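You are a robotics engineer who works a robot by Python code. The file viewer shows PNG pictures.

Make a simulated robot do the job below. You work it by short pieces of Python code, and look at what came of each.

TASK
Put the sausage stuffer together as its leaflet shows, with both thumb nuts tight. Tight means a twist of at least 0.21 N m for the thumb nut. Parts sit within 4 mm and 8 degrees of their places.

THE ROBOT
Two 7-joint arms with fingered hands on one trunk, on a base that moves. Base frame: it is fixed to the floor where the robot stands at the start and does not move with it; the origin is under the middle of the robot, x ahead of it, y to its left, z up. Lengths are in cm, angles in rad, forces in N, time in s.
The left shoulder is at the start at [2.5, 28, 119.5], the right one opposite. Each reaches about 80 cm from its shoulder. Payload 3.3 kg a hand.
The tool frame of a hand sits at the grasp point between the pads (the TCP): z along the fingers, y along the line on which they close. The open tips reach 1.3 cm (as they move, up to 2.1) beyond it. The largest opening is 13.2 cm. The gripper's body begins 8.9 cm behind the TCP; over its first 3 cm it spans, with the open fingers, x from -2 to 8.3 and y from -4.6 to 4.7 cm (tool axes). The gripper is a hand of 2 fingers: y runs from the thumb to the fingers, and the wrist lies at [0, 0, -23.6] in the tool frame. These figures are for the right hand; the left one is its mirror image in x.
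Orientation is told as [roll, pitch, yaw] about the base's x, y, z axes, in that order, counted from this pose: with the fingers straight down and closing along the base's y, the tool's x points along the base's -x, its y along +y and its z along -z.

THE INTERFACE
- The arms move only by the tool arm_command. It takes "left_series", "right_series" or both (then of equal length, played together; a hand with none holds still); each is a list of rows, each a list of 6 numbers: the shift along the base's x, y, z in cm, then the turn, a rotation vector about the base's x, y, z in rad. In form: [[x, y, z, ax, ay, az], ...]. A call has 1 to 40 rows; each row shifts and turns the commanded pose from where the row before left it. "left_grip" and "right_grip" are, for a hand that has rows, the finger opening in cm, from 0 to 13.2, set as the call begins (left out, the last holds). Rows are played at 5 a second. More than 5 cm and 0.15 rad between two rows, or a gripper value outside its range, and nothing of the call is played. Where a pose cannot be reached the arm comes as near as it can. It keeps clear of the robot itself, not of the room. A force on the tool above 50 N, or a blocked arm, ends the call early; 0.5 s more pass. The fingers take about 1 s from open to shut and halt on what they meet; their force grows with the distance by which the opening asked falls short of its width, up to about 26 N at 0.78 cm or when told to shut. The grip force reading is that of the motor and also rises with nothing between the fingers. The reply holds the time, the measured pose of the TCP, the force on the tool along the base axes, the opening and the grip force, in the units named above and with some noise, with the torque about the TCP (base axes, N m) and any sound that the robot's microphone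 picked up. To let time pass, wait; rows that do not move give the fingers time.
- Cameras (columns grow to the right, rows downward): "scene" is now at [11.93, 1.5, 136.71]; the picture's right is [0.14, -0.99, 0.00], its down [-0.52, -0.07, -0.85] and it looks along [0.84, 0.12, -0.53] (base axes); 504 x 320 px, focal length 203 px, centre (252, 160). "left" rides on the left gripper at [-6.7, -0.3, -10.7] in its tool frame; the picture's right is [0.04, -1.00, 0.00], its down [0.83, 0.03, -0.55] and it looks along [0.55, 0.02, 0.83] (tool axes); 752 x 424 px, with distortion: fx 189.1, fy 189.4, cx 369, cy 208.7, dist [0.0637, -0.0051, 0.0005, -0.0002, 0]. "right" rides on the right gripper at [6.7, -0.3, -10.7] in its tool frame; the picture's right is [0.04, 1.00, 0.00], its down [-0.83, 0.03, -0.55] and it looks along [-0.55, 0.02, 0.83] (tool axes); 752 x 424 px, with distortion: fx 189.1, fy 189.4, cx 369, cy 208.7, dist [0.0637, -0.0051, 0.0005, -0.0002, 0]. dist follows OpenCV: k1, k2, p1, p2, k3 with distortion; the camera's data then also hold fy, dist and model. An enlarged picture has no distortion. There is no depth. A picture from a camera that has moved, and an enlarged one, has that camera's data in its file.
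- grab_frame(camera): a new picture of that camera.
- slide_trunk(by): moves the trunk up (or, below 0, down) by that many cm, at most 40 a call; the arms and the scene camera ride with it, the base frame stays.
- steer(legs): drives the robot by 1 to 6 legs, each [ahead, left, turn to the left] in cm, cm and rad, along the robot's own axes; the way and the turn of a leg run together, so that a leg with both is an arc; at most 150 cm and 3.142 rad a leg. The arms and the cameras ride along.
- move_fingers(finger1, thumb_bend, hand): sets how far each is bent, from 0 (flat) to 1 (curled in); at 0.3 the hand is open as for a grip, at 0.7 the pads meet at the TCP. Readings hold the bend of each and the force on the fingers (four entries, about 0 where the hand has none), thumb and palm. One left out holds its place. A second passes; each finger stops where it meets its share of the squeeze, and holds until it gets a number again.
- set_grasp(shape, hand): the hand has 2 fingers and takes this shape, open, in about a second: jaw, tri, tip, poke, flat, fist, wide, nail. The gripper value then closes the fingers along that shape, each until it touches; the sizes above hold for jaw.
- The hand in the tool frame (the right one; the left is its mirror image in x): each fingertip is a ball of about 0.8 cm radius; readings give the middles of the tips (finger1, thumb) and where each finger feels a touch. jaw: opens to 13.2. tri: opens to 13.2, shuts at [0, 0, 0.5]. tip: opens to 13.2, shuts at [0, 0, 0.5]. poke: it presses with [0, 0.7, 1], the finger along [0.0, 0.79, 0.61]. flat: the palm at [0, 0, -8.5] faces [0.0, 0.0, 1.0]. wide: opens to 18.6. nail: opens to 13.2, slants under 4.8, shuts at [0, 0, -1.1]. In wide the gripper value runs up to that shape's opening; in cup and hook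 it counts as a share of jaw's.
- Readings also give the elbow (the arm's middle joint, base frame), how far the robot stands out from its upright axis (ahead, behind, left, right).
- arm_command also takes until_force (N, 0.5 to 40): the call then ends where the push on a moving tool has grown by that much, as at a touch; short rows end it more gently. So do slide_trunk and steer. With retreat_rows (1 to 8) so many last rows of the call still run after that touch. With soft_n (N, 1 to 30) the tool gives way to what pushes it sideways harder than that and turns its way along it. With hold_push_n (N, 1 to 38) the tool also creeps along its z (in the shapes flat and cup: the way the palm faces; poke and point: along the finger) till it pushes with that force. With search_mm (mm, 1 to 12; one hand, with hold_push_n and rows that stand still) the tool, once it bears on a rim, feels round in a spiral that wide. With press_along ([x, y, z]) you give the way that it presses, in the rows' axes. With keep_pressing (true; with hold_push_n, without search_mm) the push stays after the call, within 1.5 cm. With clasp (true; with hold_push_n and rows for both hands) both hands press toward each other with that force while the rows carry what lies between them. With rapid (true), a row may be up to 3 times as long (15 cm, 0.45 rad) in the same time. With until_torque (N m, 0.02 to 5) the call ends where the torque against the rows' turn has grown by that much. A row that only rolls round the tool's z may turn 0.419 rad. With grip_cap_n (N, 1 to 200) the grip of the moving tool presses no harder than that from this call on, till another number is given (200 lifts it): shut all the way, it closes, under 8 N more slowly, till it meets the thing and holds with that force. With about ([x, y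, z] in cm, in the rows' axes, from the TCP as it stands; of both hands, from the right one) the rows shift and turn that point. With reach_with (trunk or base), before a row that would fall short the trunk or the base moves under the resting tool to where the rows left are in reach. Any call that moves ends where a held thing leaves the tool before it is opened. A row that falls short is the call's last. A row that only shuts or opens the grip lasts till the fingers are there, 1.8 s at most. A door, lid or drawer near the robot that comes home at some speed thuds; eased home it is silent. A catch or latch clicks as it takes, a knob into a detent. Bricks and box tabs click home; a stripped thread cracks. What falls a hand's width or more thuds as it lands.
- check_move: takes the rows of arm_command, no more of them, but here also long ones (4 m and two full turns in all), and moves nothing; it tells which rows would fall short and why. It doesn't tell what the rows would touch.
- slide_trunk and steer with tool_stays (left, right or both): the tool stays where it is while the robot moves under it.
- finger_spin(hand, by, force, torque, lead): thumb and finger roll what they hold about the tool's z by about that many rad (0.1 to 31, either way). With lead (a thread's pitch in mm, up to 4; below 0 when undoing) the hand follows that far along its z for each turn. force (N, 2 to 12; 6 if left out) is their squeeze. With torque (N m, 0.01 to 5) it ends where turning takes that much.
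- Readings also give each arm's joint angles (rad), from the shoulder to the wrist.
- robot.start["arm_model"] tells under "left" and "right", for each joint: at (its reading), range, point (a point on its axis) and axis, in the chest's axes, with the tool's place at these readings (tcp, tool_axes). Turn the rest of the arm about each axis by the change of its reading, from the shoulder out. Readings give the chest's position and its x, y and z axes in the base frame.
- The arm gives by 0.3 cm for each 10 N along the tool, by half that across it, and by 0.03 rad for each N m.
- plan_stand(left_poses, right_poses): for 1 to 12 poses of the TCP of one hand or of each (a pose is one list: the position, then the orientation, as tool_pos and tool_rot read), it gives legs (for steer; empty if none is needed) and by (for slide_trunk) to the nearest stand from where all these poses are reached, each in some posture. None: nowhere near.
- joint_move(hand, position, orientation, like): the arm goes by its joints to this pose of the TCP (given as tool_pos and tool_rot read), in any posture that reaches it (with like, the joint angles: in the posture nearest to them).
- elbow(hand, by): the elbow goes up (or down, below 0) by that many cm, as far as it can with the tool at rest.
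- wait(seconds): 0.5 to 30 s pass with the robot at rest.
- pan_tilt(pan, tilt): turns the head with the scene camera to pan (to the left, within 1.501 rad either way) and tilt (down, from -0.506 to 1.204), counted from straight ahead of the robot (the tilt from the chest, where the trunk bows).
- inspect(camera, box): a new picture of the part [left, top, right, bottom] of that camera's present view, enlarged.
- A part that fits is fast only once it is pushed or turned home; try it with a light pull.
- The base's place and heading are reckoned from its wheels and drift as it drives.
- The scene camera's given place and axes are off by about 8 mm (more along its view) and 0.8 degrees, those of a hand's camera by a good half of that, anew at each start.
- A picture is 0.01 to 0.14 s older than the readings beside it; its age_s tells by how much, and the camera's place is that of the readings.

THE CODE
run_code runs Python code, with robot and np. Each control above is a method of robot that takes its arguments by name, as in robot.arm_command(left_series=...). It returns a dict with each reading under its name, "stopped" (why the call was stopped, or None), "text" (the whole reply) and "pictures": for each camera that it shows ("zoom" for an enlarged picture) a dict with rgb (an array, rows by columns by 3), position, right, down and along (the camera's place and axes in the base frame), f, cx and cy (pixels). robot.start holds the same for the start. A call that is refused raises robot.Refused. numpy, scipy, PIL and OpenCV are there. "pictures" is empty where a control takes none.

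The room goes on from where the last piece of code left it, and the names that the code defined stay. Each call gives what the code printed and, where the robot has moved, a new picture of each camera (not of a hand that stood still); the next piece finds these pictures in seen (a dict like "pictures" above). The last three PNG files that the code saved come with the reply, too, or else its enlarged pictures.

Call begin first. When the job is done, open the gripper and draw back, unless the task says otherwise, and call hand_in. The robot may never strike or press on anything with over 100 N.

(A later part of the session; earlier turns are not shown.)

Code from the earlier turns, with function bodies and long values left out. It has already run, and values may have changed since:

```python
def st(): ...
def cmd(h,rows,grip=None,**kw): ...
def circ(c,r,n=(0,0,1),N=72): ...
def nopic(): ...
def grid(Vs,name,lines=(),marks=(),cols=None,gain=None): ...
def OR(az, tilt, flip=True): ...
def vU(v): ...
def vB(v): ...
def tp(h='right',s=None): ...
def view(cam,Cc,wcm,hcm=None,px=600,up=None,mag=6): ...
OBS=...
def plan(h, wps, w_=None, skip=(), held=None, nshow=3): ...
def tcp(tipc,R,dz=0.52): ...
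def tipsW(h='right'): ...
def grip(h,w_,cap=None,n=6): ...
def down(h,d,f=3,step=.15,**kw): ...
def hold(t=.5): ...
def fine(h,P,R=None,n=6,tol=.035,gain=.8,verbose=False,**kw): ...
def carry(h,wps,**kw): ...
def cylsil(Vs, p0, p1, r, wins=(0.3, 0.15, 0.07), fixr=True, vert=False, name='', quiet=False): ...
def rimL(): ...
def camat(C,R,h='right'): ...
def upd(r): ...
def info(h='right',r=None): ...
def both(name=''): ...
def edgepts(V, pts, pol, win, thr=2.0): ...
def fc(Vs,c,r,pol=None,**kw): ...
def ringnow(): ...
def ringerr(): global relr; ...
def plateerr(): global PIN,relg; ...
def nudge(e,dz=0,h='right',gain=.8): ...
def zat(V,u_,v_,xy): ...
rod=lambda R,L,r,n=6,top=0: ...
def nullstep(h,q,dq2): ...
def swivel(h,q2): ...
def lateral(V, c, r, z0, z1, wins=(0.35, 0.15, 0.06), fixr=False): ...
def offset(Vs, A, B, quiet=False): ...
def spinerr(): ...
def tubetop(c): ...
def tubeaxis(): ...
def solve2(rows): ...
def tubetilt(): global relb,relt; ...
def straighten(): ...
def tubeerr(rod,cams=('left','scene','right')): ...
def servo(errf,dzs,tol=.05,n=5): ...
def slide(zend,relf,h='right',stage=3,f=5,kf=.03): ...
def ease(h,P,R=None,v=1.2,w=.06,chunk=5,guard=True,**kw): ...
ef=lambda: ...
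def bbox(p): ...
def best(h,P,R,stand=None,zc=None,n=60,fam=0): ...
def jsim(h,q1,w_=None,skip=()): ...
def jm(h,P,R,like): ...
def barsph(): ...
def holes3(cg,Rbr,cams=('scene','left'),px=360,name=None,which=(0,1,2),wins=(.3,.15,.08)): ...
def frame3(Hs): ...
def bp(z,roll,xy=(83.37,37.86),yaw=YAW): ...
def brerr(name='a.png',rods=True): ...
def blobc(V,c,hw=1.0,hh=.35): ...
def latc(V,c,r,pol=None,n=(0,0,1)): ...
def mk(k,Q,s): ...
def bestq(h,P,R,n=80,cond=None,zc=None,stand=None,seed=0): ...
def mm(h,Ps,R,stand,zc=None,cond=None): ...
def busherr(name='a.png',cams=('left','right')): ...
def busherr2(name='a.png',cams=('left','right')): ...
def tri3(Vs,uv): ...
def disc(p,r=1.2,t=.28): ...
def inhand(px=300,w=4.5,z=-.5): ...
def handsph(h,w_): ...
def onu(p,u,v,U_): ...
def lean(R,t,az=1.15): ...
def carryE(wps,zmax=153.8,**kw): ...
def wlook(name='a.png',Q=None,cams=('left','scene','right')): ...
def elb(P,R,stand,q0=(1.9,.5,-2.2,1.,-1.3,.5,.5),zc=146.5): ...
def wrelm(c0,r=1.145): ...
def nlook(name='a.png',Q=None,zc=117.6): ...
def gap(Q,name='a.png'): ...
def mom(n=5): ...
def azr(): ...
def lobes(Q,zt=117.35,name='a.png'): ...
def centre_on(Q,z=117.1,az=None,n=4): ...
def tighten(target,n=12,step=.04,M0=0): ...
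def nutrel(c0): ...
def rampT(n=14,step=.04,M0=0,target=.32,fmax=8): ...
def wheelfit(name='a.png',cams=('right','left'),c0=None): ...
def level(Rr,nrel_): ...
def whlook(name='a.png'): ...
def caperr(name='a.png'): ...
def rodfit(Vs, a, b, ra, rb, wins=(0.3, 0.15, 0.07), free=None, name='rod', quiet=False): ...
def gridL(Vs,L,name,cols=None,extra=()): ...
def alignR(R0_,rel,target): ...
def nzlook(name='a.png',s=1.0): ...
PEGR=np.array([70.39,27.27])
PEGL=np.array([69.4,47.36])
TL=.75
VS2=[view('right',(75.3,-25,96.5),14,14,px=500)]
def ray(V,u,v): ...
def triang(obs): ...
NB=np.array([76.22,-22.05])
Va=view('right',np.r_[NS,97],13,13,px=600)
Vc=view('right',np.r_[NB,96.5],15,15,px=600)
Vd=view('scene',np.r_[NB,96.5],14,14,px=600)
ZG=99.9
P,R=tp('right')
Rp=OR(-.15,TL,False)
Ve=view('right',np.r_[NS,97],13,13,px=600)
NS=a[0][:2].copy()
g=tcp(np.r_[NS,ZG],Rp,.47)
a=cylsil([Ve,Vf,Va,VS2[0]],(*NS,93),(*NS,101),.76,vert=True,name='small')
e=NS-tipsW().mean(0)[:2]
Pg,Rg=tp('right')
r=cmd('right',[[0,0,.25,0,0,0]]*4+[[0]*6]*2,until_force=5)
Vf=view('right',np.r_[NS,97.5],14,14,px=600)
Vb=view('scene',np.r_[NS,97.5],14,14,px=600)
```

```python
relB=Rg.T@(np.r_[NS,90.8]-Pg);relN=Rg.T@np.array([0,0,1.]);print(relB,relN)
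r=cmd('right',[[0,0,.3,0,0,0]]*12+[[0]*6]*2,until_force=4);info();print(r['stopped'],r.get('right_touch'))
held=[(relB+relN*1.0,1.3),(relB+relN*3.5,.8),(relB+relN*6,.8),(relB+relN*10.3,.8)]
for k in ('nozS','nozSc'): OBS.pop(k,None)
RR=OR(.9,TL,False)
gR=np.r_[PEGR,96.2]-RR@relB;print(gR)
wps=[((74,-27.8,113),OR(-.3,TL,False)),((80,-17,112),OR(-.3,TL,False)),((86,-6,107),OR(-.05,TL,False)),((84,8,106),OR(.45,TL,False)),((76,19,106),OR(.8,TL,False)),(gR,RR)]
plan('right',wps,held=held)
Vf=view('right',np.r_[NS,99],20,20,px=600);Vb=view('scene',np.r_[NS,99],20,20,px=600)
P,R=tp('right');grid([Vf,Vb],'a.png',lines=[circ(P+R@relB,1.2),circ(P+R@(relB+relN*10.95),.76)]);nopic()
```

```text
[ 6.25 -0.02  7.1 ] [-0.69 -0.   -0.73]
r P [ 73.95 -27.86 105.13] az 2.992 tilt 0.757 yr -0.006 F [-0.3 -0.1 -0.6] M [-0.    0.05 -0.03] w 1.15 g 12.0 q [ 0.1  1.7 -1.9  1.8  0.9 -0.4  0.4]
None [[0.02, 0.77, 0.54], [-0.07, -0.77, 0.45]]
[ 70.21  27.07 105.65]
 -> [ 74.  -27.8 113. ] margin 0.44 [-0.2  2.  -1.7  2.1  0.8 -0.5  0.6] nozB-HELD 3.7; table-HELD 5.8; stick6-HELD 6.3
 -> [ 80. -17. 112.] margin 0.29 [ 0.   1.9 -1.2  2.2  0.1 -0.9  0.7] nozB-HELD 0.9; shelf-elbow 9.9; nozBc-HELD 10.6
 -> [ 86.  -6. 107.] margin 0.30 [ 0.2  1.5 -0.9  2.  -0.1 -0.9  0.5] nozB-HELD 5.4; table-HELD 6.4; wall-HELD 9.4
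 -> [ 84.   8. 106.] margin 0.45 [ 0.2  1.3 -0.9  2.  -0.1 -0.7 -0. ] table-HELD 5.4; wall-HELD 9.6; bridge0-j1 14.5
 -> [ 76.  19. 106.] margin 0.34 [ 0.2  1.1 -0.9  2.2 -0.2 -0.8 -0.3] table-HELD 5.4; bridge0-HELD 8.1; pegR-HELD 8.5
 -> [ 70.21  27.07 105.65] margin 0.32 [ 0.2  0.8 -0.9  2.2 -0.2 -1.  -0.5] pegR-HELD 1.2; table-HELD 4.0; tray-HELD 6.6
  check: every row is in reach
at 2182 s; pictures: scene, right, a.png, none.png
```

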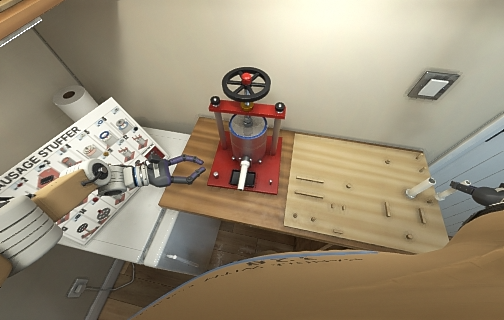

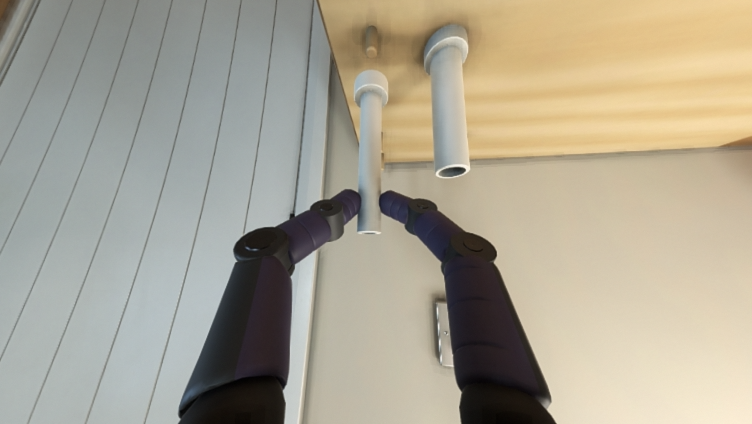

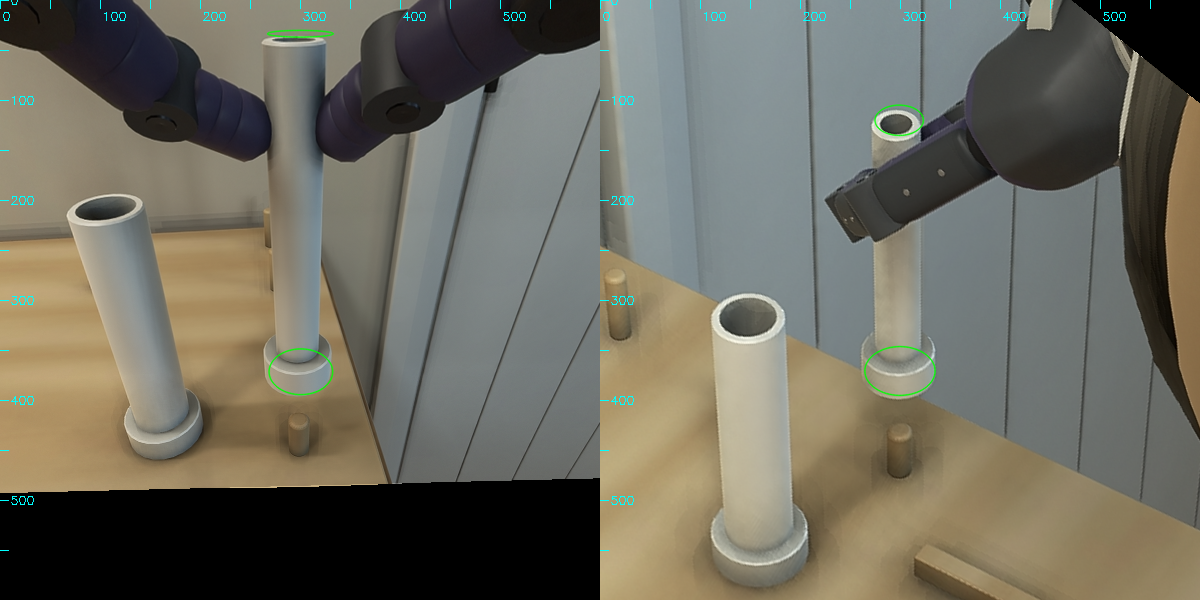

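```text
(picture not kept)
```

```python
wps=[((75,-27.8,112),OR(-.3,TL,False)),((82,-25,112),OR(-.35,TL,False)),((85,-15,111),OR(-.25,TL,False)),((86,-6,107),OR(-.05,TL,False)),((84,8,106),OR(.45,TL,False)),((76,19,106),OR(.8,TL,False)),(gR,RR)]
plan('right',wps,held=held)
```

```text
-> [ 75.  -27.8 112. ] margin 0.48 [-0.2  2.  -1.6  2.   0.8 -0.5  0.6] nozB-HELD 3.5; table-HELD 5.9; nozBc-HELD 6.3
 -> [ 82. -25. 112.] margin 0.48 [ 0.   2.  -1.3  2.   0.2 -0.6  0.8] nozB-HELD 3.0; pegA-HELD 9.2; shelf-elbow 9.9
 -> [ 85. -15. 111.] margin 0.44 [ 0.1  1.8 -1.   2.1 -0.2 -0.8  0.8] nozB-HELD 4.4; pegA-HELD 9.5; table-HELD 10.4
 -> [ 86.  -6. 107.] margin 0.44 [ 0.2  1.5 -1.   2.  -0.1 -0.9  0.5] table-HELD 6.4; wall-HELD 9.4; nozB-HELD 9.8
 -> [ 84.   8. 106.] margin 0.45 [ 0.2  1.3 -0.9  2.  -0.1 -0.7 -0. ] table-HELD 5.4; wall-HELD 9.6; bridge0-j1 14.5
 -> [ 76.  19. 106.] margin 0.34 [ 0.2  1.1 -0.9  2.2 -0.2 -0.8 -0.3] table-HELD 5.4; bridge0-HELD 8.1; pegR-HELD 8.5
 -> [ 70.21  27.07 105.65] margin 0.32 [ 0.2  0.8 -0.9  2.2 -0.2 -1.  -0.5] pegR-HELD 1.2; table-HELD 4.0; tray-HELD 6.6
  check: every row is in reach
at 2182 s; pictures: scene
```

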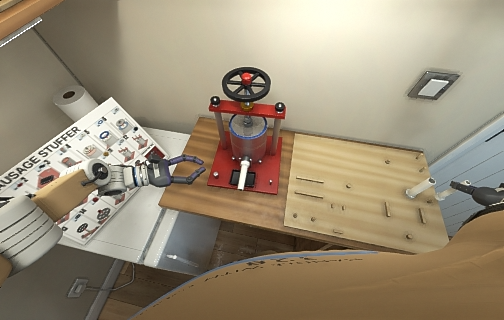

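```python
ok=carryE(wps,v=1.6,w=.08);print(ok,st().get('right_touch'))
P,R=tp('right');B=P+R@relB;print(B,R@relN)
Vs=[view(c,np.r_[PEGR,97.5+1.5],17,17,px=500) for c in ('left','right','scene')]
grid(Vs,'a.png',lines=[circ(B,1.2),circ(P+R@(relB+relN*10.95),.76),circ((*PEGR,94.3),.45)]);nopic()
```

```text
elbow [ 61.97 -11.91 128.15]
r P [ 70.09  27.21 105.69] az -2.243 tilt 0.749 yr -0.001 F [ 0.4  0.6 -0.8] M [ 0.01 -0.    0.  ] w 1.19 g 5.2 q [ 0.4  0.9 -1.2  2.2 -0.1 -1.  -0.4]
True [[0.01, 0.67, 0.39], [-0.06, -0.72, 0.51]]
[70.28 27.4  96.24] [0.01 0.01 1.  ]
at 2209 s; pictures: scene, right, a.png, none.png
```

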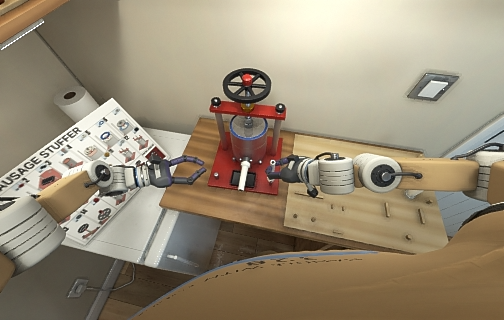

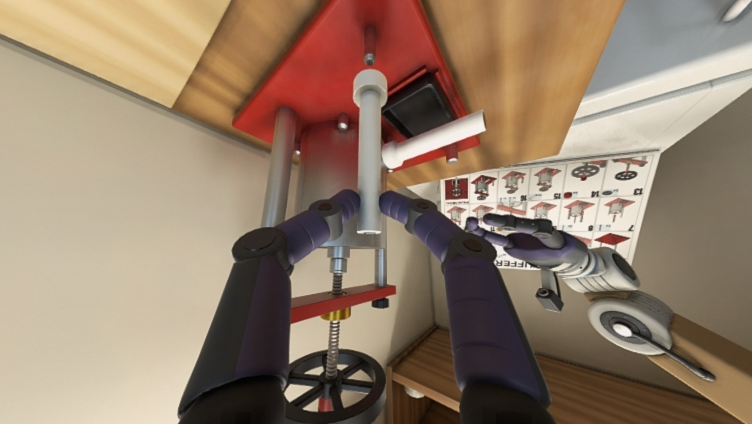

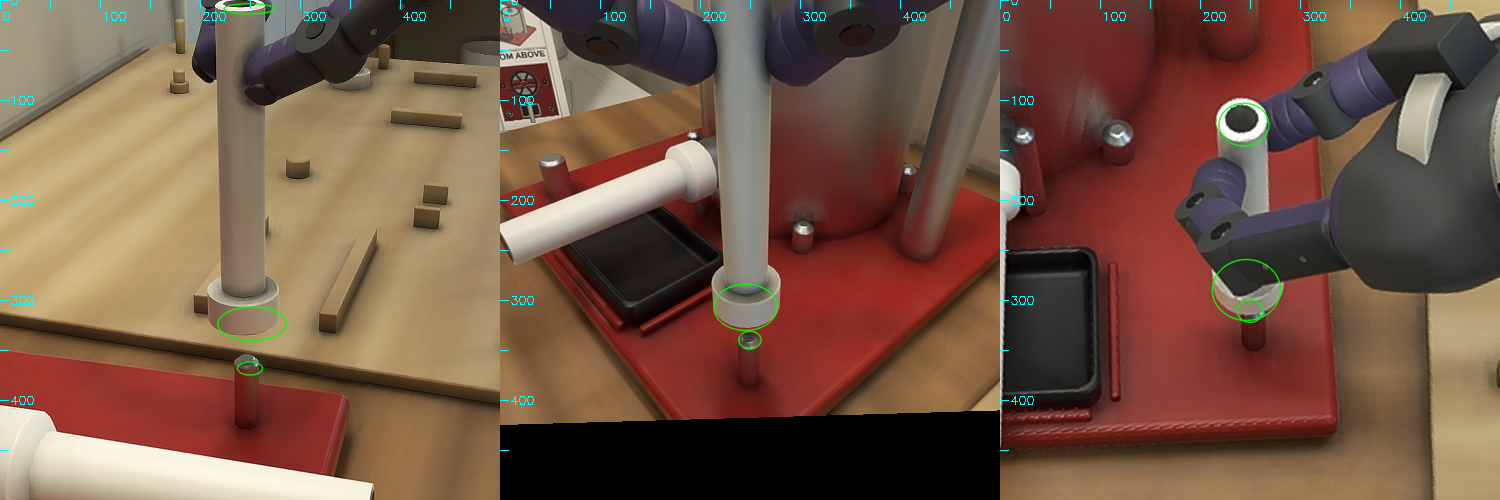

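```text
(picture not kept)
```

```python
def meas(peg,rp,rt,rc,Bguess,cams=('left','right'),save=True):
    Vs=[view(c,np.r_[peg,96.0],10,10,px=600) for c in cams]
    zb=Bguess[2]
    e=offset(Vs,(Bguess[:2],rt,zb+1.6,zb+4.0),(peg,rp,92.5,94.1))
    e2=offset(Vs,(Bguess[:2],rc,zb+.2,zb+.9),(peg,rp,92.5,94.1))
    if save: grid(Vs,'a.png',lines=[circ(np.r_[peg-e2,zb],rc),circ((*peg,94.3),rp)]);nopic()
    return e,e2
r=cmd('right',[[0,0,-.25,0,0,0]]*4+[[0]*6]*2,until_force=2);info();print(r['right_finger forces'])
P,R=tp('right');B=P+R@relB;print(B)
e,e2=meas(PEGR,.45,.76,1.2,B+[.15,0,0])
```

```text
r P [ 70.25  27.1  104.75] az -2.244 tilt 0.749 yr -0.002 F [ 0.3 -0.2  0.1] M [ 0.02  0.02 -0.01] w 1.16 g 5.7 q [ 0.4  0.9 -1.2  2.2 -0.  -1.  -0.5]
[4.2, 0.1, 0.0, 0.0, 4.2, 0.0]
[70.44 27.28 95.3 ]
Traceback (most recent call last):
  File "code288", line 10, in <module>
    e,e2=meas(PEGR,.45,.76,1.2,B+[.15,0,0])
         ~~~~^^^^^^^^^^^^^^^^^^^^^^^^^^^^^^
  File "code288", line 4, in meas
    e=offset(Vs,(Bguess[:2],rt,zb+1.6,zb+4.0),(peg,rp,92.5,94.1))
  File "code98", line 48, in offset
    n1,a,ra,sa=lateral(V,*A);n2,b,rb,sb=lateral(V,*B)
               ~~~~~~~^^^^^^
  File "code98", line 40, in lateral
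    o,dd=ray(V,u_,v_);h2=dd[:2]/np.linalg.norm(dd[:2]);a.append(D*(h2@n))
    ^^^^
ValueError: too many values to unpack (expected 2)
at 2210 s; pictures: scene, right, 4095_zoom.png, 4096_zoom.png, 4097_zoom.png
```

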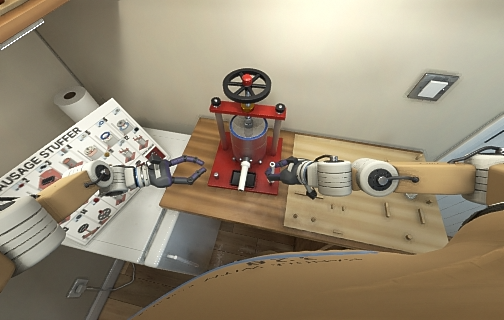

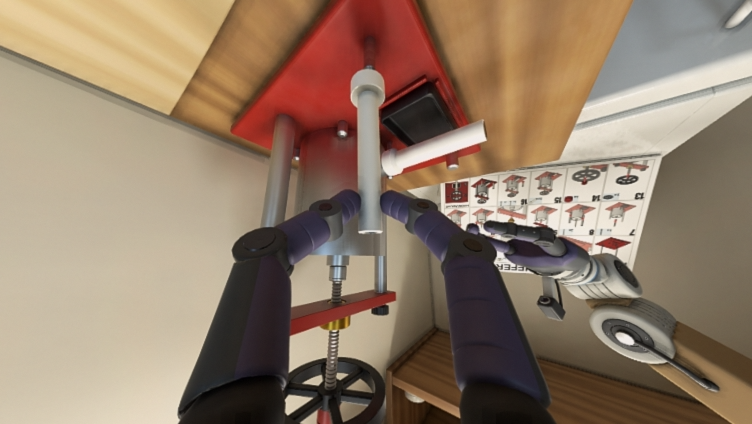

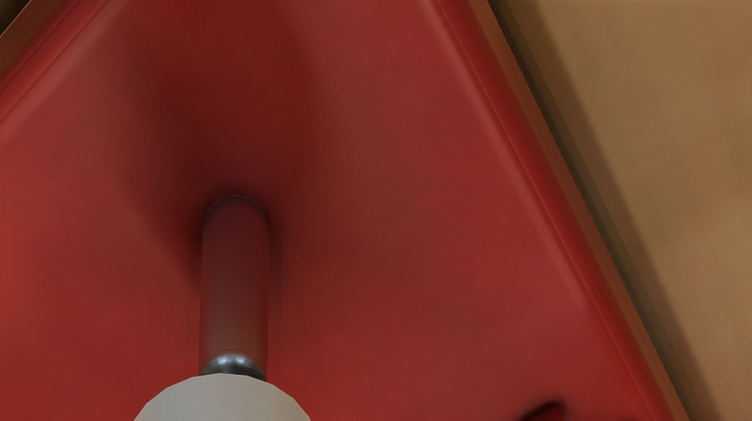

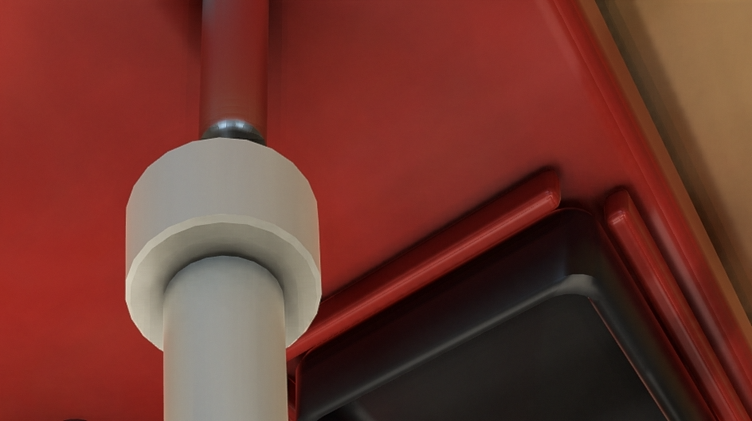

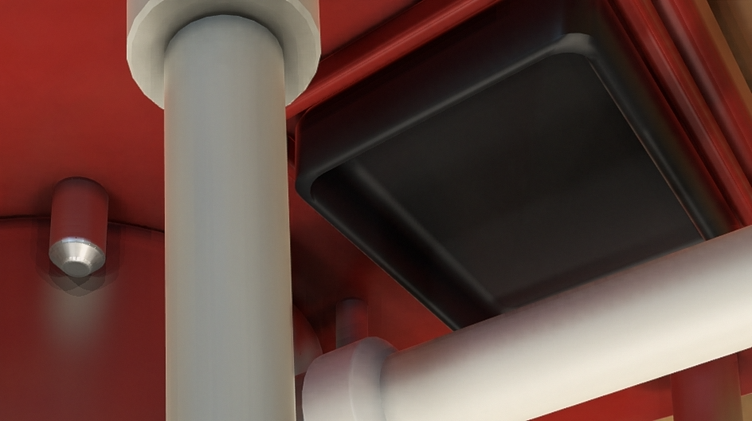

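```python
import cv2
def ray(p,u,v):
    if p.get('dist') is not None and np.any(p['dist']):
        K=np.array([[p['f'],0,p['cx']],[0,p.get('fy',p['f']),p['cy']],[0,0,1.]])
        x,y=cv2.undistortPoints(np.array([[[u,v]]],float),K,np.array(p['dist'],float))[0,0]
    else: x,y=(u-p['cx'])/p['f'],(v-p['cy'])/p.get('fy',p['f'])
    d=np.array(p['along'])+np.array(p['right'])*x+np.array(p['down'])*y
    return np.array(p['position'],float),d/np.linalg.norm(d)
def triang(obs):
    A=np.zeros((3,3));b=np.zeros(3)
    for V,u,v in obs:
        o,d=ray(V,u,v);M=np.eye(3)-np.outer(d,d);A+=M;b+=M@o
    return np.linalg.solve(A,b)
e,e2=meas(PEGR,.45,.76,1.2,B+[.15,0,0])
```

```text
need [-0.15 -0.18]  left -0.199 (r 0.75 0.45) right 0.003 (r 0.76 0.44)
need [-0.2 -0.1]  left -0.222 (r 1.22 0.45) right 0.095 (r 1.23 0.44)
at 2210 s; pictures: a.png, none.png
```

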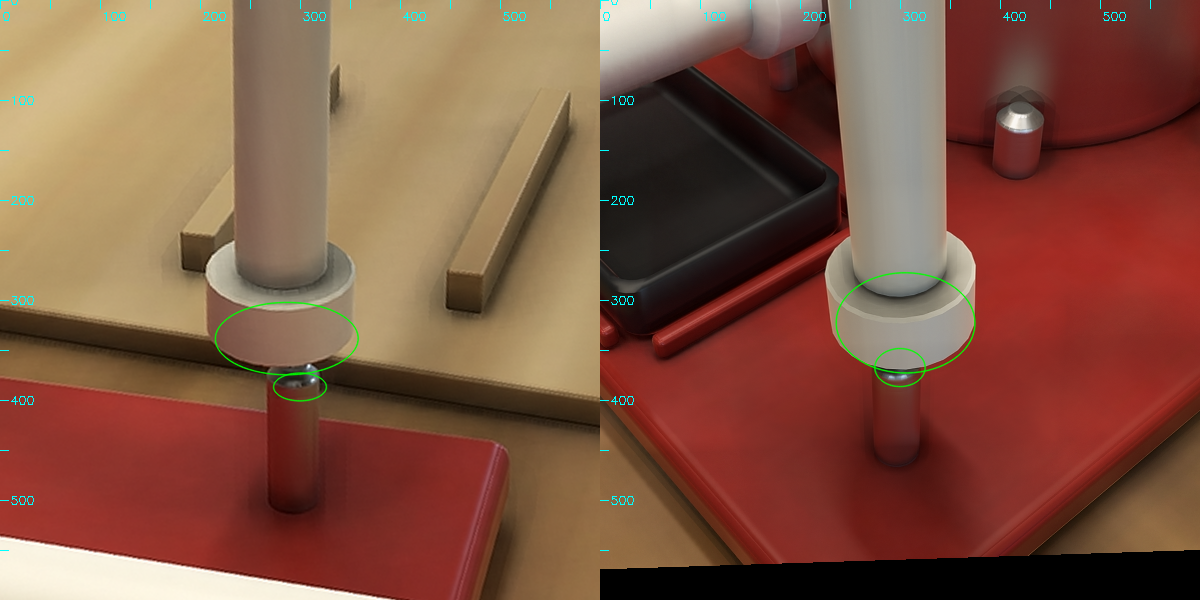

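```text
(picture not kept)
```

```python
r=grip('right',0,12,4);info();print(r['right_finger forces'],r.get('right_touch'))
for i in range(3):
    P,R=tp('right');B=P+R@relB
    e,e2=meas(PEGR,.45,.76,1.2,np.r_[PEGR-e2,B[2]] if i==0 else np.r_[PEGR,B[2]])
    if np.linalg.norm(e2)<.07 or i==2: break
    nudge(e2,gain=.75)
info();print(B)
```

```text
r P [ 70.26  27.11 104.76] az -2.244 tilt 0.749 yr -0.002 F [ 0.4 -0.5  0.5] M [0.03 0.01 0.02] w 1.15 g 6.1 q [ 0.4  0.9 -1.2  2.2 -0.  -1.  -0.5]
[4.4, 0.0, 0.1, 0.1, 4.4, 0.1] [[-0.03, 0.79, 0.55], [0.02, -0.65, 0.43]]
need [-0.17 -0.19]  left -0.218 (r 0.75 0.44) right 0.018 (r 0.75 0.44)
need [-0.22 -0.12]  left -0.248 (r 1.21 0.44) right 0.100 (r 1.23 0.44)
need [ 0.05 -0.14]  left 0.012 (r 0.75 0.44) right -0.128 (r 0.77 0.45)
need [ 0.01 -0.06]  left -0.007 (r 1.22 0.44) right -0.047 (r 1.24 0.45)
r P [ 70.1   27.09 104.79] az -2.244 tilt 0.749 yr -0.002 F [-1.1  0.3 -0.7] M [ 0.    0.02 -0.02] w 1.14 g 5.4 q [ 0.4  0.9 -1.2  2.2 -0.  -1.  -0.5]
[70.3  27.26 95.34]
at 2212 s; pictures: scene, a.png, none.png
```

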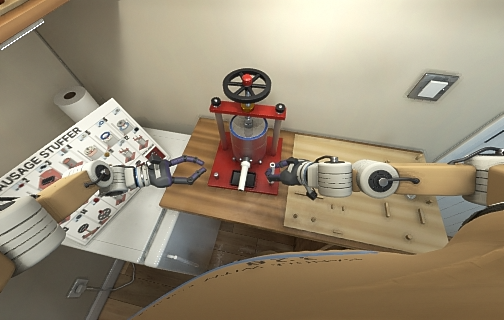

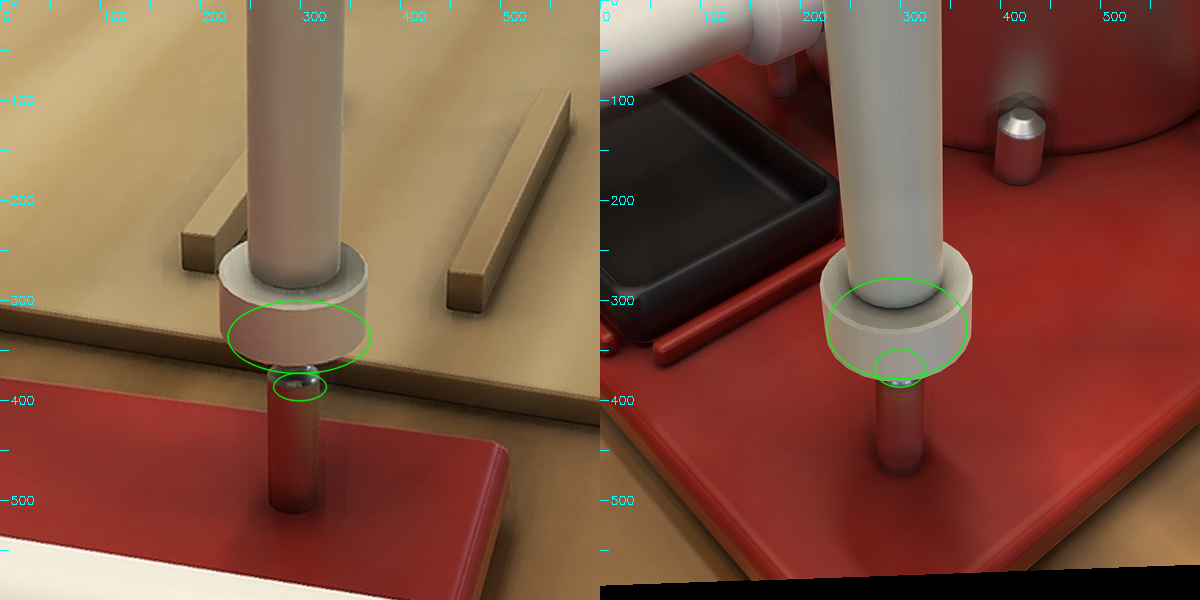

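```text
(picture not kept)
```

```python
r=down('right',1.5,f=3,step=.15);info();print(r['stopped'],r.get('right_touch'))
if not r['stopped']:
    r=cmd('right',[np.r_[vB(np.array([.78*.06,-.62*.06,-.15])),0,0,0]]*4+[[0]*6]*2,until_force=3);info();print(r['stopped'])
Vs=[view(c,np.r_[PEGR,98],15,15,px=600) for c in ('left','right')]
P,R=tp('right');B=P+R@relB;print(B)
grid(Vs,'a.png',lines=[circ((*PEGR,91.88),1.2),circ((*PEGR,B[2]+10.95),.76)]);nopic()
```

```text
r P [ 70.08  27.04 103.22] az -2.233 tilt 0.753 yr -0.004 F [ 0.  -0.5 -0.2] M [ 0.04  0.01 -0.02] w 1.14 g 5.5 q [ 0.4  0.9 -1.2  2.1  0.1 -0.9 -0.6]
None [[-0.05, 0.72, 0.51], [0.01, -0.63, 0.56]]
r P [ 70.24  26.92 102.65] az -2.235 tilt 0.753 yr -0.006 F [ 0.5  0.1 -0.9] M [-0.   -0.02  0.  ] w 1.06 g 5.3 q [ 0.3  0.9 -1.2  2.1  0.1 -0.9 -0.6]
None
[70.48 27.11 93.2 ]
at 2216 s; pictures: scene, right, a.png, none.png
```

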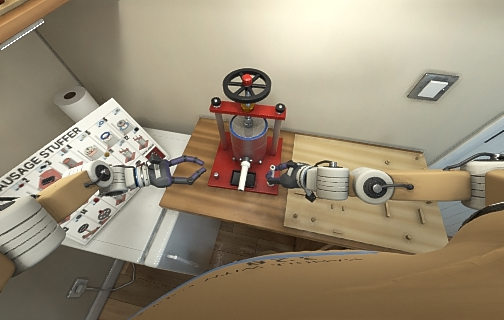

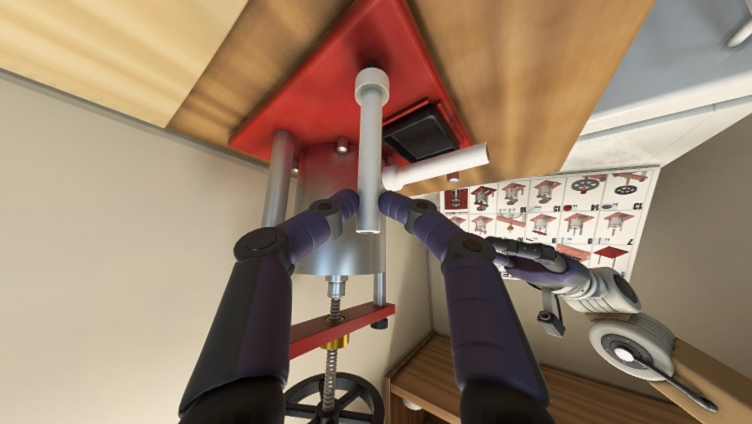

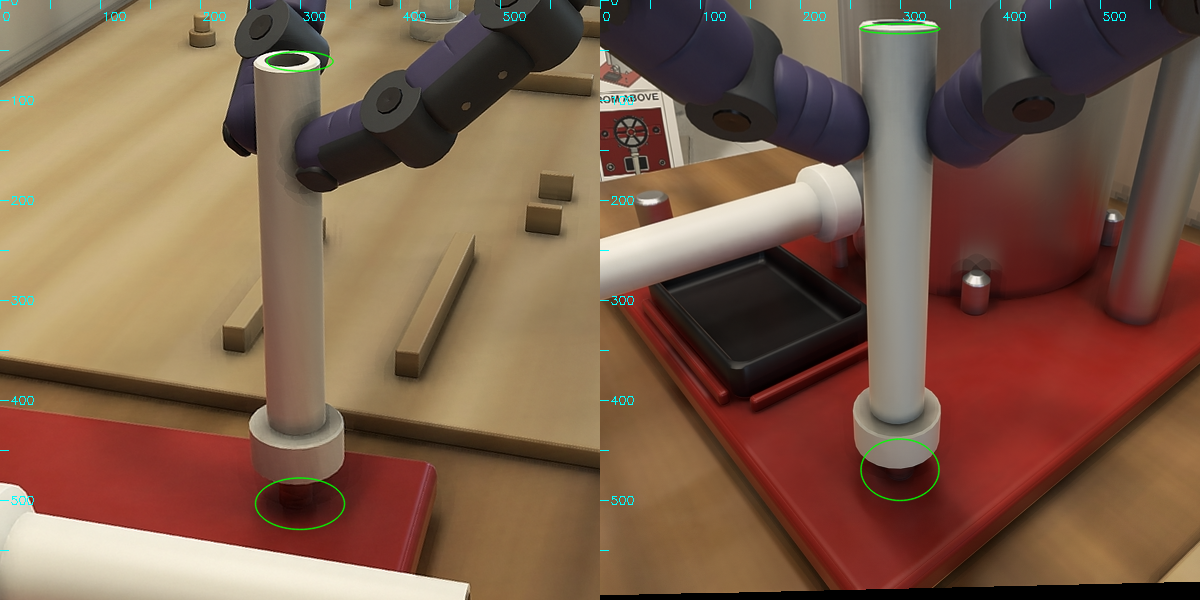

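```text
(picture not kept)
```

```python
r=cmd('right',[np.r_[vB(np.array([-.012,0,-.12])),0,0,0]]*14+[[0]*6]*2,until_force=2);info();print(r['stopped'],r.get('right_touch'))
Vs=[view(c,np.r_[PEGR,97.3],15,15,px=600) for c in ('left','right')]
P,R=tp('right');B=P+R@relB;print(B)
grid(Vs,'a.png',lines=[circ((*PEGR,91.88),1.2),circ((*PEGR,91.88+10.95),.76)]);nopic()
```

```text
>> t=2219.1 stopped in row 15 (right hand): the force on the tool changed by as much as was asked; the commanded pose now lies on the row's line, as far along as the tool got
r P [ 69.94  26.96 101.28] az -2.235 tilt 0.753 yr -0.006 F [ 0.9 -0.5  1. ] M [-0.02 -0.01 -0.03] w 1.05 g 6.4 q [ 0.3  0.8 -1.3  2.   0.1 -0.9 -0.7]
stopped in row 15 (right hand): the force on the tool changed by as much as was asked; the commanded pose now lies on the row's line, as far along as the tool got [[-0.03, 0.69, 0.52], [0.01, -0.7, 0.57]]
[70.18 27.15 91.83]
at 2219 s; pictures: scene, right, a.png, none.png
```

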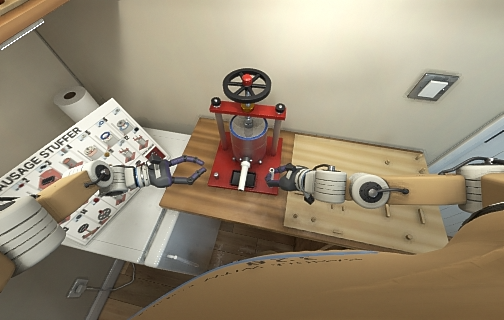

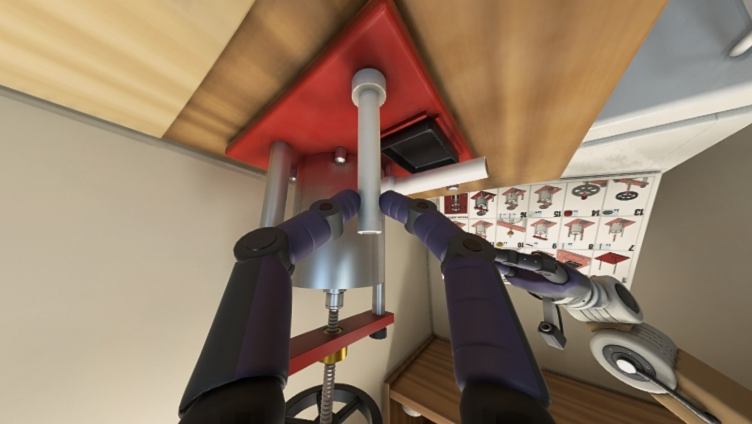

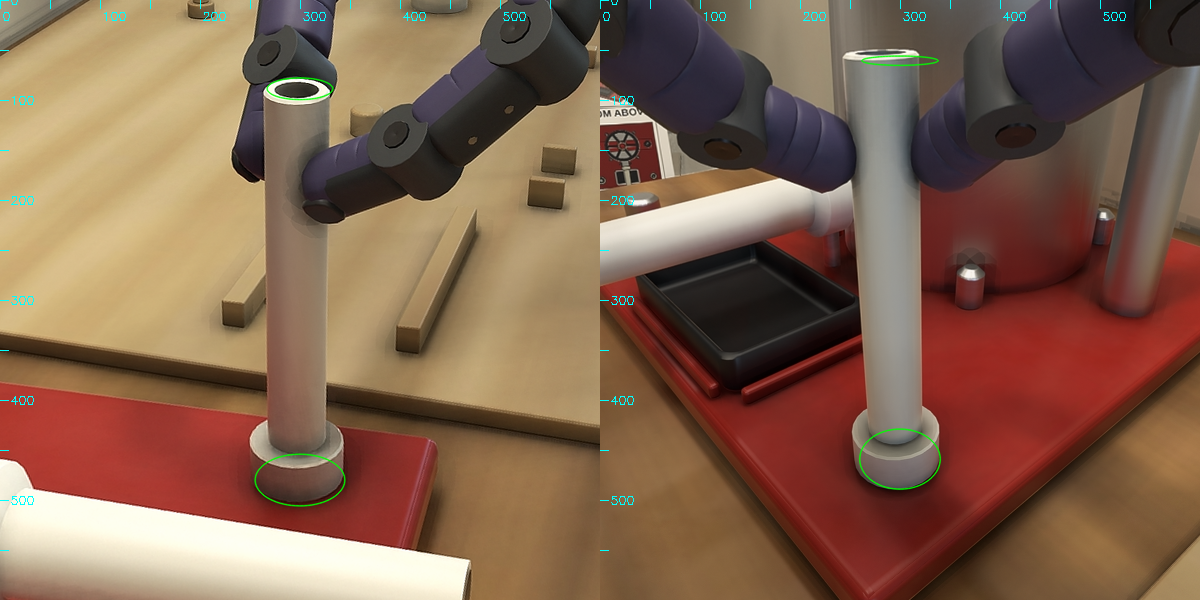

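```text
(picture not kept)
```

```python
grip('right',3.6,None,6);P,R=tp('right')
OBS['nozS']=(*PEGR,.78,102.85);OBS['nozSc']=(*PEGR,1.25,93.1)
carry('right',[(P-R[:,2]*6,R)],v=1.0)
Vs=[view(c,np.r_[PEGR,97.3],15,15,px=600) for c in ('left','right')]
print(cylsil(Vs,(*PEGR,93.6),(*PEGR,102),.76,name='small'))
grid(Vs,'a.png',lines=[circ((*PEGR,91.88),1.2),circ((*PEGR,91.88+10.95),.76)]);nopic()
Rp=OR(-.6,TL,False);ZG=99.7;g=tcp(np.r_[NB,ZG],Rp,.42)
wps=[((73,18,106),OR(.85,.65,False)),((81,10,104),OR(.5,.6,False)),((83,-3,104),OR(0,.6,False)),((78,-12,106),OR(-.45,.6,False)),(g-Rp[:,2]*6,Rp)]
plan('right',wps,w_=4.4)
```

```text
r P [ 67.48  23.66 105.71] az -2.238 tilt 0.754 yr -0.005 F [-1.2  0.2  0.5] M [ 0.    0.01 -0.02] w 3.56 g 0.1 q [ 0.3  1.  -1.3  2.3  0.3 -1.  -0.7]
small      [70.48 27.3  93.6 ] [ 70.46  27.36 102.  ] r 0.760 med 0.007 n 37
(array([70.48, 27.3 , 93.6 ]), array([ 70.46,  27.36, 102.  ]), np.float64(0.76))
 -> [ 73.  18. 106.] margin 0.22 [ 0.4  1.2 -1.   2.2 -0.4 -0.8 -0.1] nozS-tip 3.8; pegR-tip 10.6; bridge0-tip 11.1
 -> [ 81.  10. 104.] margin 0.29 [ 0.3  1.2 -0.9  2.  -0.5 -0.8  0.1] nozS-tip 7.0; bridge0-tip 11.2; nutR-tip 11.9
 -> [ 83.  -3. 104.] margin 0.46 [ 0.2  1.4 -0.9  2.  -0.4 -0.8  0.6] table-tip 11.9; wall-tip 12.9; nozB-j1 13.2
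 -> [ 78. -12. 106.] margin 0.36 [ 0.1  1.6 -0.9  2.2 -0.7 -1.   1.3] nozB-tip 6.3; table-tip 12.2; wall-tip 13.4
 -> [ 72.61 -19.58 104.4 ] margin 0.33 [-0.1  1.6 -1.3  2.2  0.5 -1.2  0.7] nozB-tip 3.0; stick6-tip 11.7; stick5-tip 11.7
  check: every row is in reach
at 2224 s; pictures: scene, right, a.png, none.png
```

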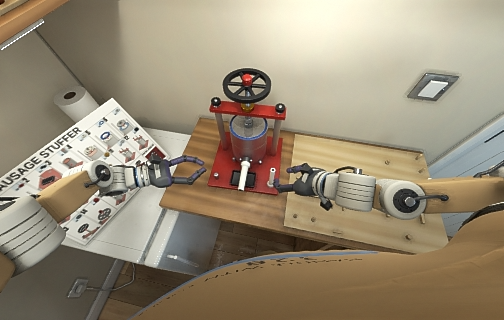

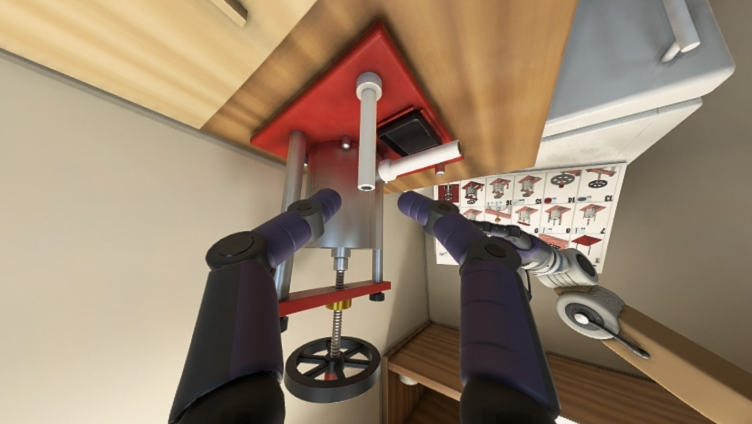

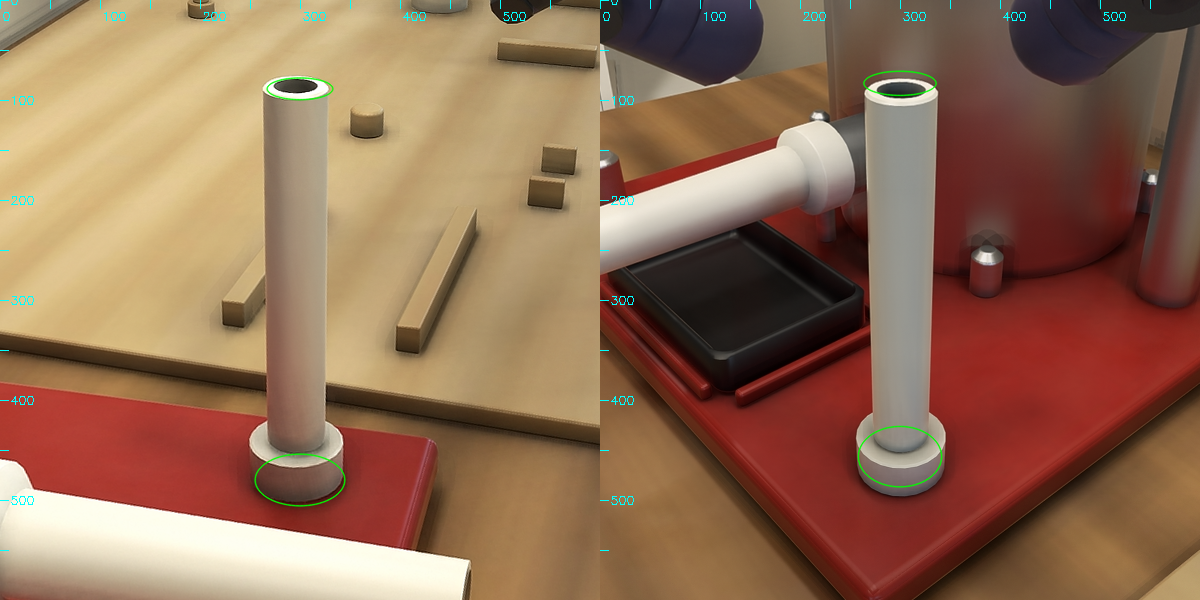

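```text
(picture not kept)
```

```python
RL=OR(1.3,TL,False)
relB2=Rp.T@(np.r_[NB,90.8]-g);relN2=Rp.T@np.array([0,0,1.])
held=[(relB2+relN2*1.3,1.7),(relB2+relN2*3.5,1.2),(relB2+relN2*6,1.2),(relB2+relN2*10,1.2)]
gL=np.r_[PEGL,96.2]-RL@relB2;print(gL)
test=[((75,16,108),OR(.85,TL,False)),((76,18,114.5),OR(.85,TL,False)),((71.5,27,115),OR(1.0,TL,False)),((69,37,113),OR(1.2,TL,False)),((69,46,109),RL),(gL,RL)]
plan('right',test,held=held,w_=2,nshow=4)
print('left')
for C,Rl in [((57,60,122.5),OR(-.35,1.62,False)),((52,58,112),OR(-.5,1.4,False)),((50,54,114),OR(-.2,1.45,False))]:
    Pl=camat(C,Rl,'left');print(Pl)
    plan('left',[(Pl,Rl)])
```

```text
[ 69.32  47.08 105.41]
 -> [ 75.  16. 108.] margin 0.21 [ 0.2  1.3 -1.   2.3 -0.2 -0.7 -0.3] nozS-HELD 2.2; pegR-HELD 3.6; nozSc-HELD 4.4; table-HELD 5.5
 -> [ 76.   18.  114.5] margin 0.12 [ 0.5  1.3 -0.9  2.4 -0.7 -0.7  0.2] bridge0-HELD 8.5; nozS-HELD 8.8; table-HELD 8.8; nutR-HELD 9.2
 -> [ 71.5  27.  115. ] margin 0.11 [ 1.   1.  -1.3  2.4 -0.9 -0.9  0.4] nozS-HELD 2.6; bridge0-HELD 7.2; cyl-HELD 7.4; wheelA-HELD 7.5
 -> [ 69.  37. 113.] margin 0.15 [ 1.   0.7 -1.3  2.1 -0.9 -0.8  0.2] nozS-HELD 2.4; wheelA-j2 4.6; cyl-HELD 5.7; noz3-HELD 6.1
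 -> [ 69.  46. 109.] margin 0.45 [ 0.9  0.4 -1.3  1.7 -0.7 -0.7 -0.2] wheelA-j1 3.2; pegL-HELD 4.9; noz3-HELD 5.2; noz4-HELD 5.3
 -> [ 69.32  47.08 105.41] margin 0.74 [ 0.8  0.3 -1.2  1.6 -0.6 -0.7 -0.4] pegL-HELD 1.3; wheelA-j1 3.7; cyl-j1 3.8; table-HELD 3.9
  check: every row is in reach
left
[ 67.45  56.5  116.33]
 -> [ 67.45  56.5  116.33] margin 0.51 [ 0.1  0.3 -0.2  1.5 -0.6  0.2  1.8] sideshelf-elbow 6.3; pegL-tip 9.9; bridge5-tip 12.0
  check: every row is in reach
[ 60.4   53.75 103.58]
 -> [ 60.4   53.75 103.58] margin 0.53 [ 0.1  0.4 -0.4  1.3 -0.6  0.3  1.7] sideshelf-elbow 7.0; pegL-tip 8.8; table-tip 10.8
  check: every row is in reach
[ 59.68  52.34 106.06]
 -> [ 59.68  52.34 106.06] margin 0.54 [-0.2  0.2 -0.4  1.6 -0.3  0.1  1.7] sideshelf-elbow 7.0; pegL-tip 8.9; table-tip 11.0
  check: every row is in reach
at 2224 s; pictures: scene
```

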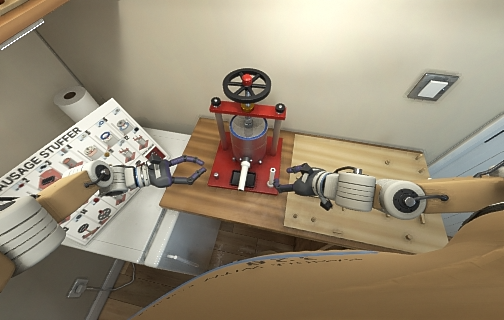

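```python
test=[((75,16,108),OR(.85,TL,False)),((77.5,19,109),OR(.85,TL,False)),((76,27,109.5),OR(1.05,TL,False)),((74,32,109.5),OR(1.2,TL,False)),((70,37,109.8),OR(1.3,TL,False)),((69,46,109),RL),(gL,RL)]
plan('right',test,held=held,w_=2,nshow=4)
Rl=OR(-.45,1.7,False);Pl=camat((47,59,113),Rl,'left');print(Pl)
P0,R0l=tp('left')
lw=[(P0+[-2,3,3],R0l),(Pl,Rl)]
plan('left',lw,nshow=4)
```

```text
-> [ 75.  16. 108.] margin 0.21 [ 0.2  1.3 -1.   2.3 -0.2 -0.7 -0.3] nozS-HELD 2.2; pegR-HELD 3.6; nozSc-HELD 4.4; table-HELD 5.5
 -> [ 77.5  19.  109. ] margin 0.27 [ 0.4  1.2 -0.9  2.2 -0.4 -0.7 -0.1] bridge0-HELD 6.8; nutR-HELD 7.5; table-HELD 7.9; tubeR-HELD 7.9
 -> [ 76.   27.  109.5] margin 0.33 [ 0.5  1.  -0.9  2.1 -0.7 -0.7 -0.2] bridge0-tip 3.2; nozS-HELD 3.3; nutR-j2 4.0; tubeR-j2 4.3
 -> [ 74.   32.  109.5] margin 0.44 [ 0.7  0.8 -1.   2.  -0.8 -0.6 -0.2] wheelA-tip 2.4; cyl-HELD 2.5; nozS-HELD 2.9; bridge0-j2 3.0
 -> [ 70.   37.  109.8] margin 0.50 [ 0.8  0.7 -1.1  2.  -0.8 -0.7 -0.2] nozcol-HELD 2.5; wheelA-tip 2.5; cyl-tip 2.6; noz4-HELD 2.8
 -> [ 69.  46. 109.] margin 0.56 [ 0.9  0.4 -1.2  1.7 -0.8 -0.7 -0.2] wheelA-j1 2.5; noz4-HELD 2.8; noz3-HELD 2.9; noz5-HELD 3.0
 -> [ 69.32  47.08 105.41] margin 0.74 [ 0.8  0.3 -1.2  1.6 -0.6 -0.7 -0.4] pegL-HELD 1.3; wheelA-j1 3.7; cyl-j1 3.8; table-HELD 3.9
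  check: every row is in reach
[ 57.46  54.28 107.73]
 -> [ 64.69  52.92 106.62] margin 0.45 [ 0.9  0.3 -1.2  0.7 -0.8  0.9  1.8] sideshelf-elbow 4.9; pegL-tip 9.5; table-tip 11.5; bridge5-tip 12.5
 -> [ 57.46  54.28 107.73] margin 0.64 [ 0.   0.4 -0.4  1.3 -0.6  0.7  1.6] sideshelf-elbow 6.7; pegL-tip 13.0; table-tip 13.9; bridge5-tip 15.4
  check: every row is in reach
at 2224 s; pictures: scene
```

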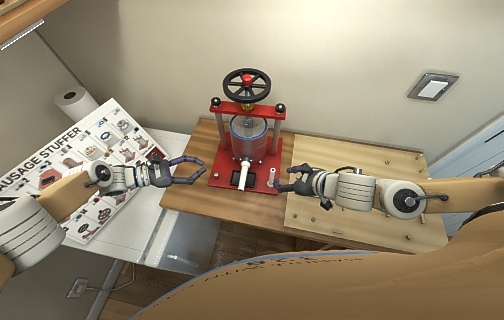

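```python
WP_BIG=test
carry('left',lw,v=1.5,w=.08)
ok=carryE(wps,v=2.5,w=.12);print(ok)
grip('right',4.4,None,4)
Ve=view('right',np.r_[NB,96.5],14,14,px=600);Vb=view('scene',np.r_[NB,96.5],14,14,px=600);Vl=view('left',np.r_[PEGL,98],14,14,px=600)
a=cylsil([Ve,Vb,Vc],(*NB,93),(*NB,101),1.16,vert=True,name='big');print(fc([Ve,Vc],np.r_[NB,101.76],.91,None))
grid([Ve,Vb,Vl],'a.png',lines=[circ((*NB,101.76),1.16),circ((*NB,90.8),1.6),circ((*PEGL,94.3),.85)]);nopic()
```

```text
l P [ 57.47  54.21 107.81] az -0.452 tilt 1.705 yr -0.001 F [ 0.4 -0.6  0.3] M [-0.02  0.02  0.04] w 0.98 g 0.1 q [ 0.   0.3 -0.1  1.2 -0.9  0.6  1.4]
elbow [ 58.21 -23.08 144.62]
r P [ 72.52 -19.67 104.34] az 2.547 tilt 0.756 yr -0.003 F [ 0.5 -0.2 -0.4] M [ 0.02 -0.02  0.01] w 3.56 g 0.1 q [-0.   1.6 -1.4  2.1  0.6 -1.2  0.6]
True
big        [ 76.13 -22.09  93.  ] [ 76.13 -22.09 101.  ] r 1.160 med 0.005 n 68
             [ 76.23 -22.16 101.82] r 0.909 med 0.005 n 189 
(array([ 76.23, -22.16, 101.82]), np.float64(0.9085906707987279))
at 2248 s; pictures: scene, right, left, a.png, none.png
```

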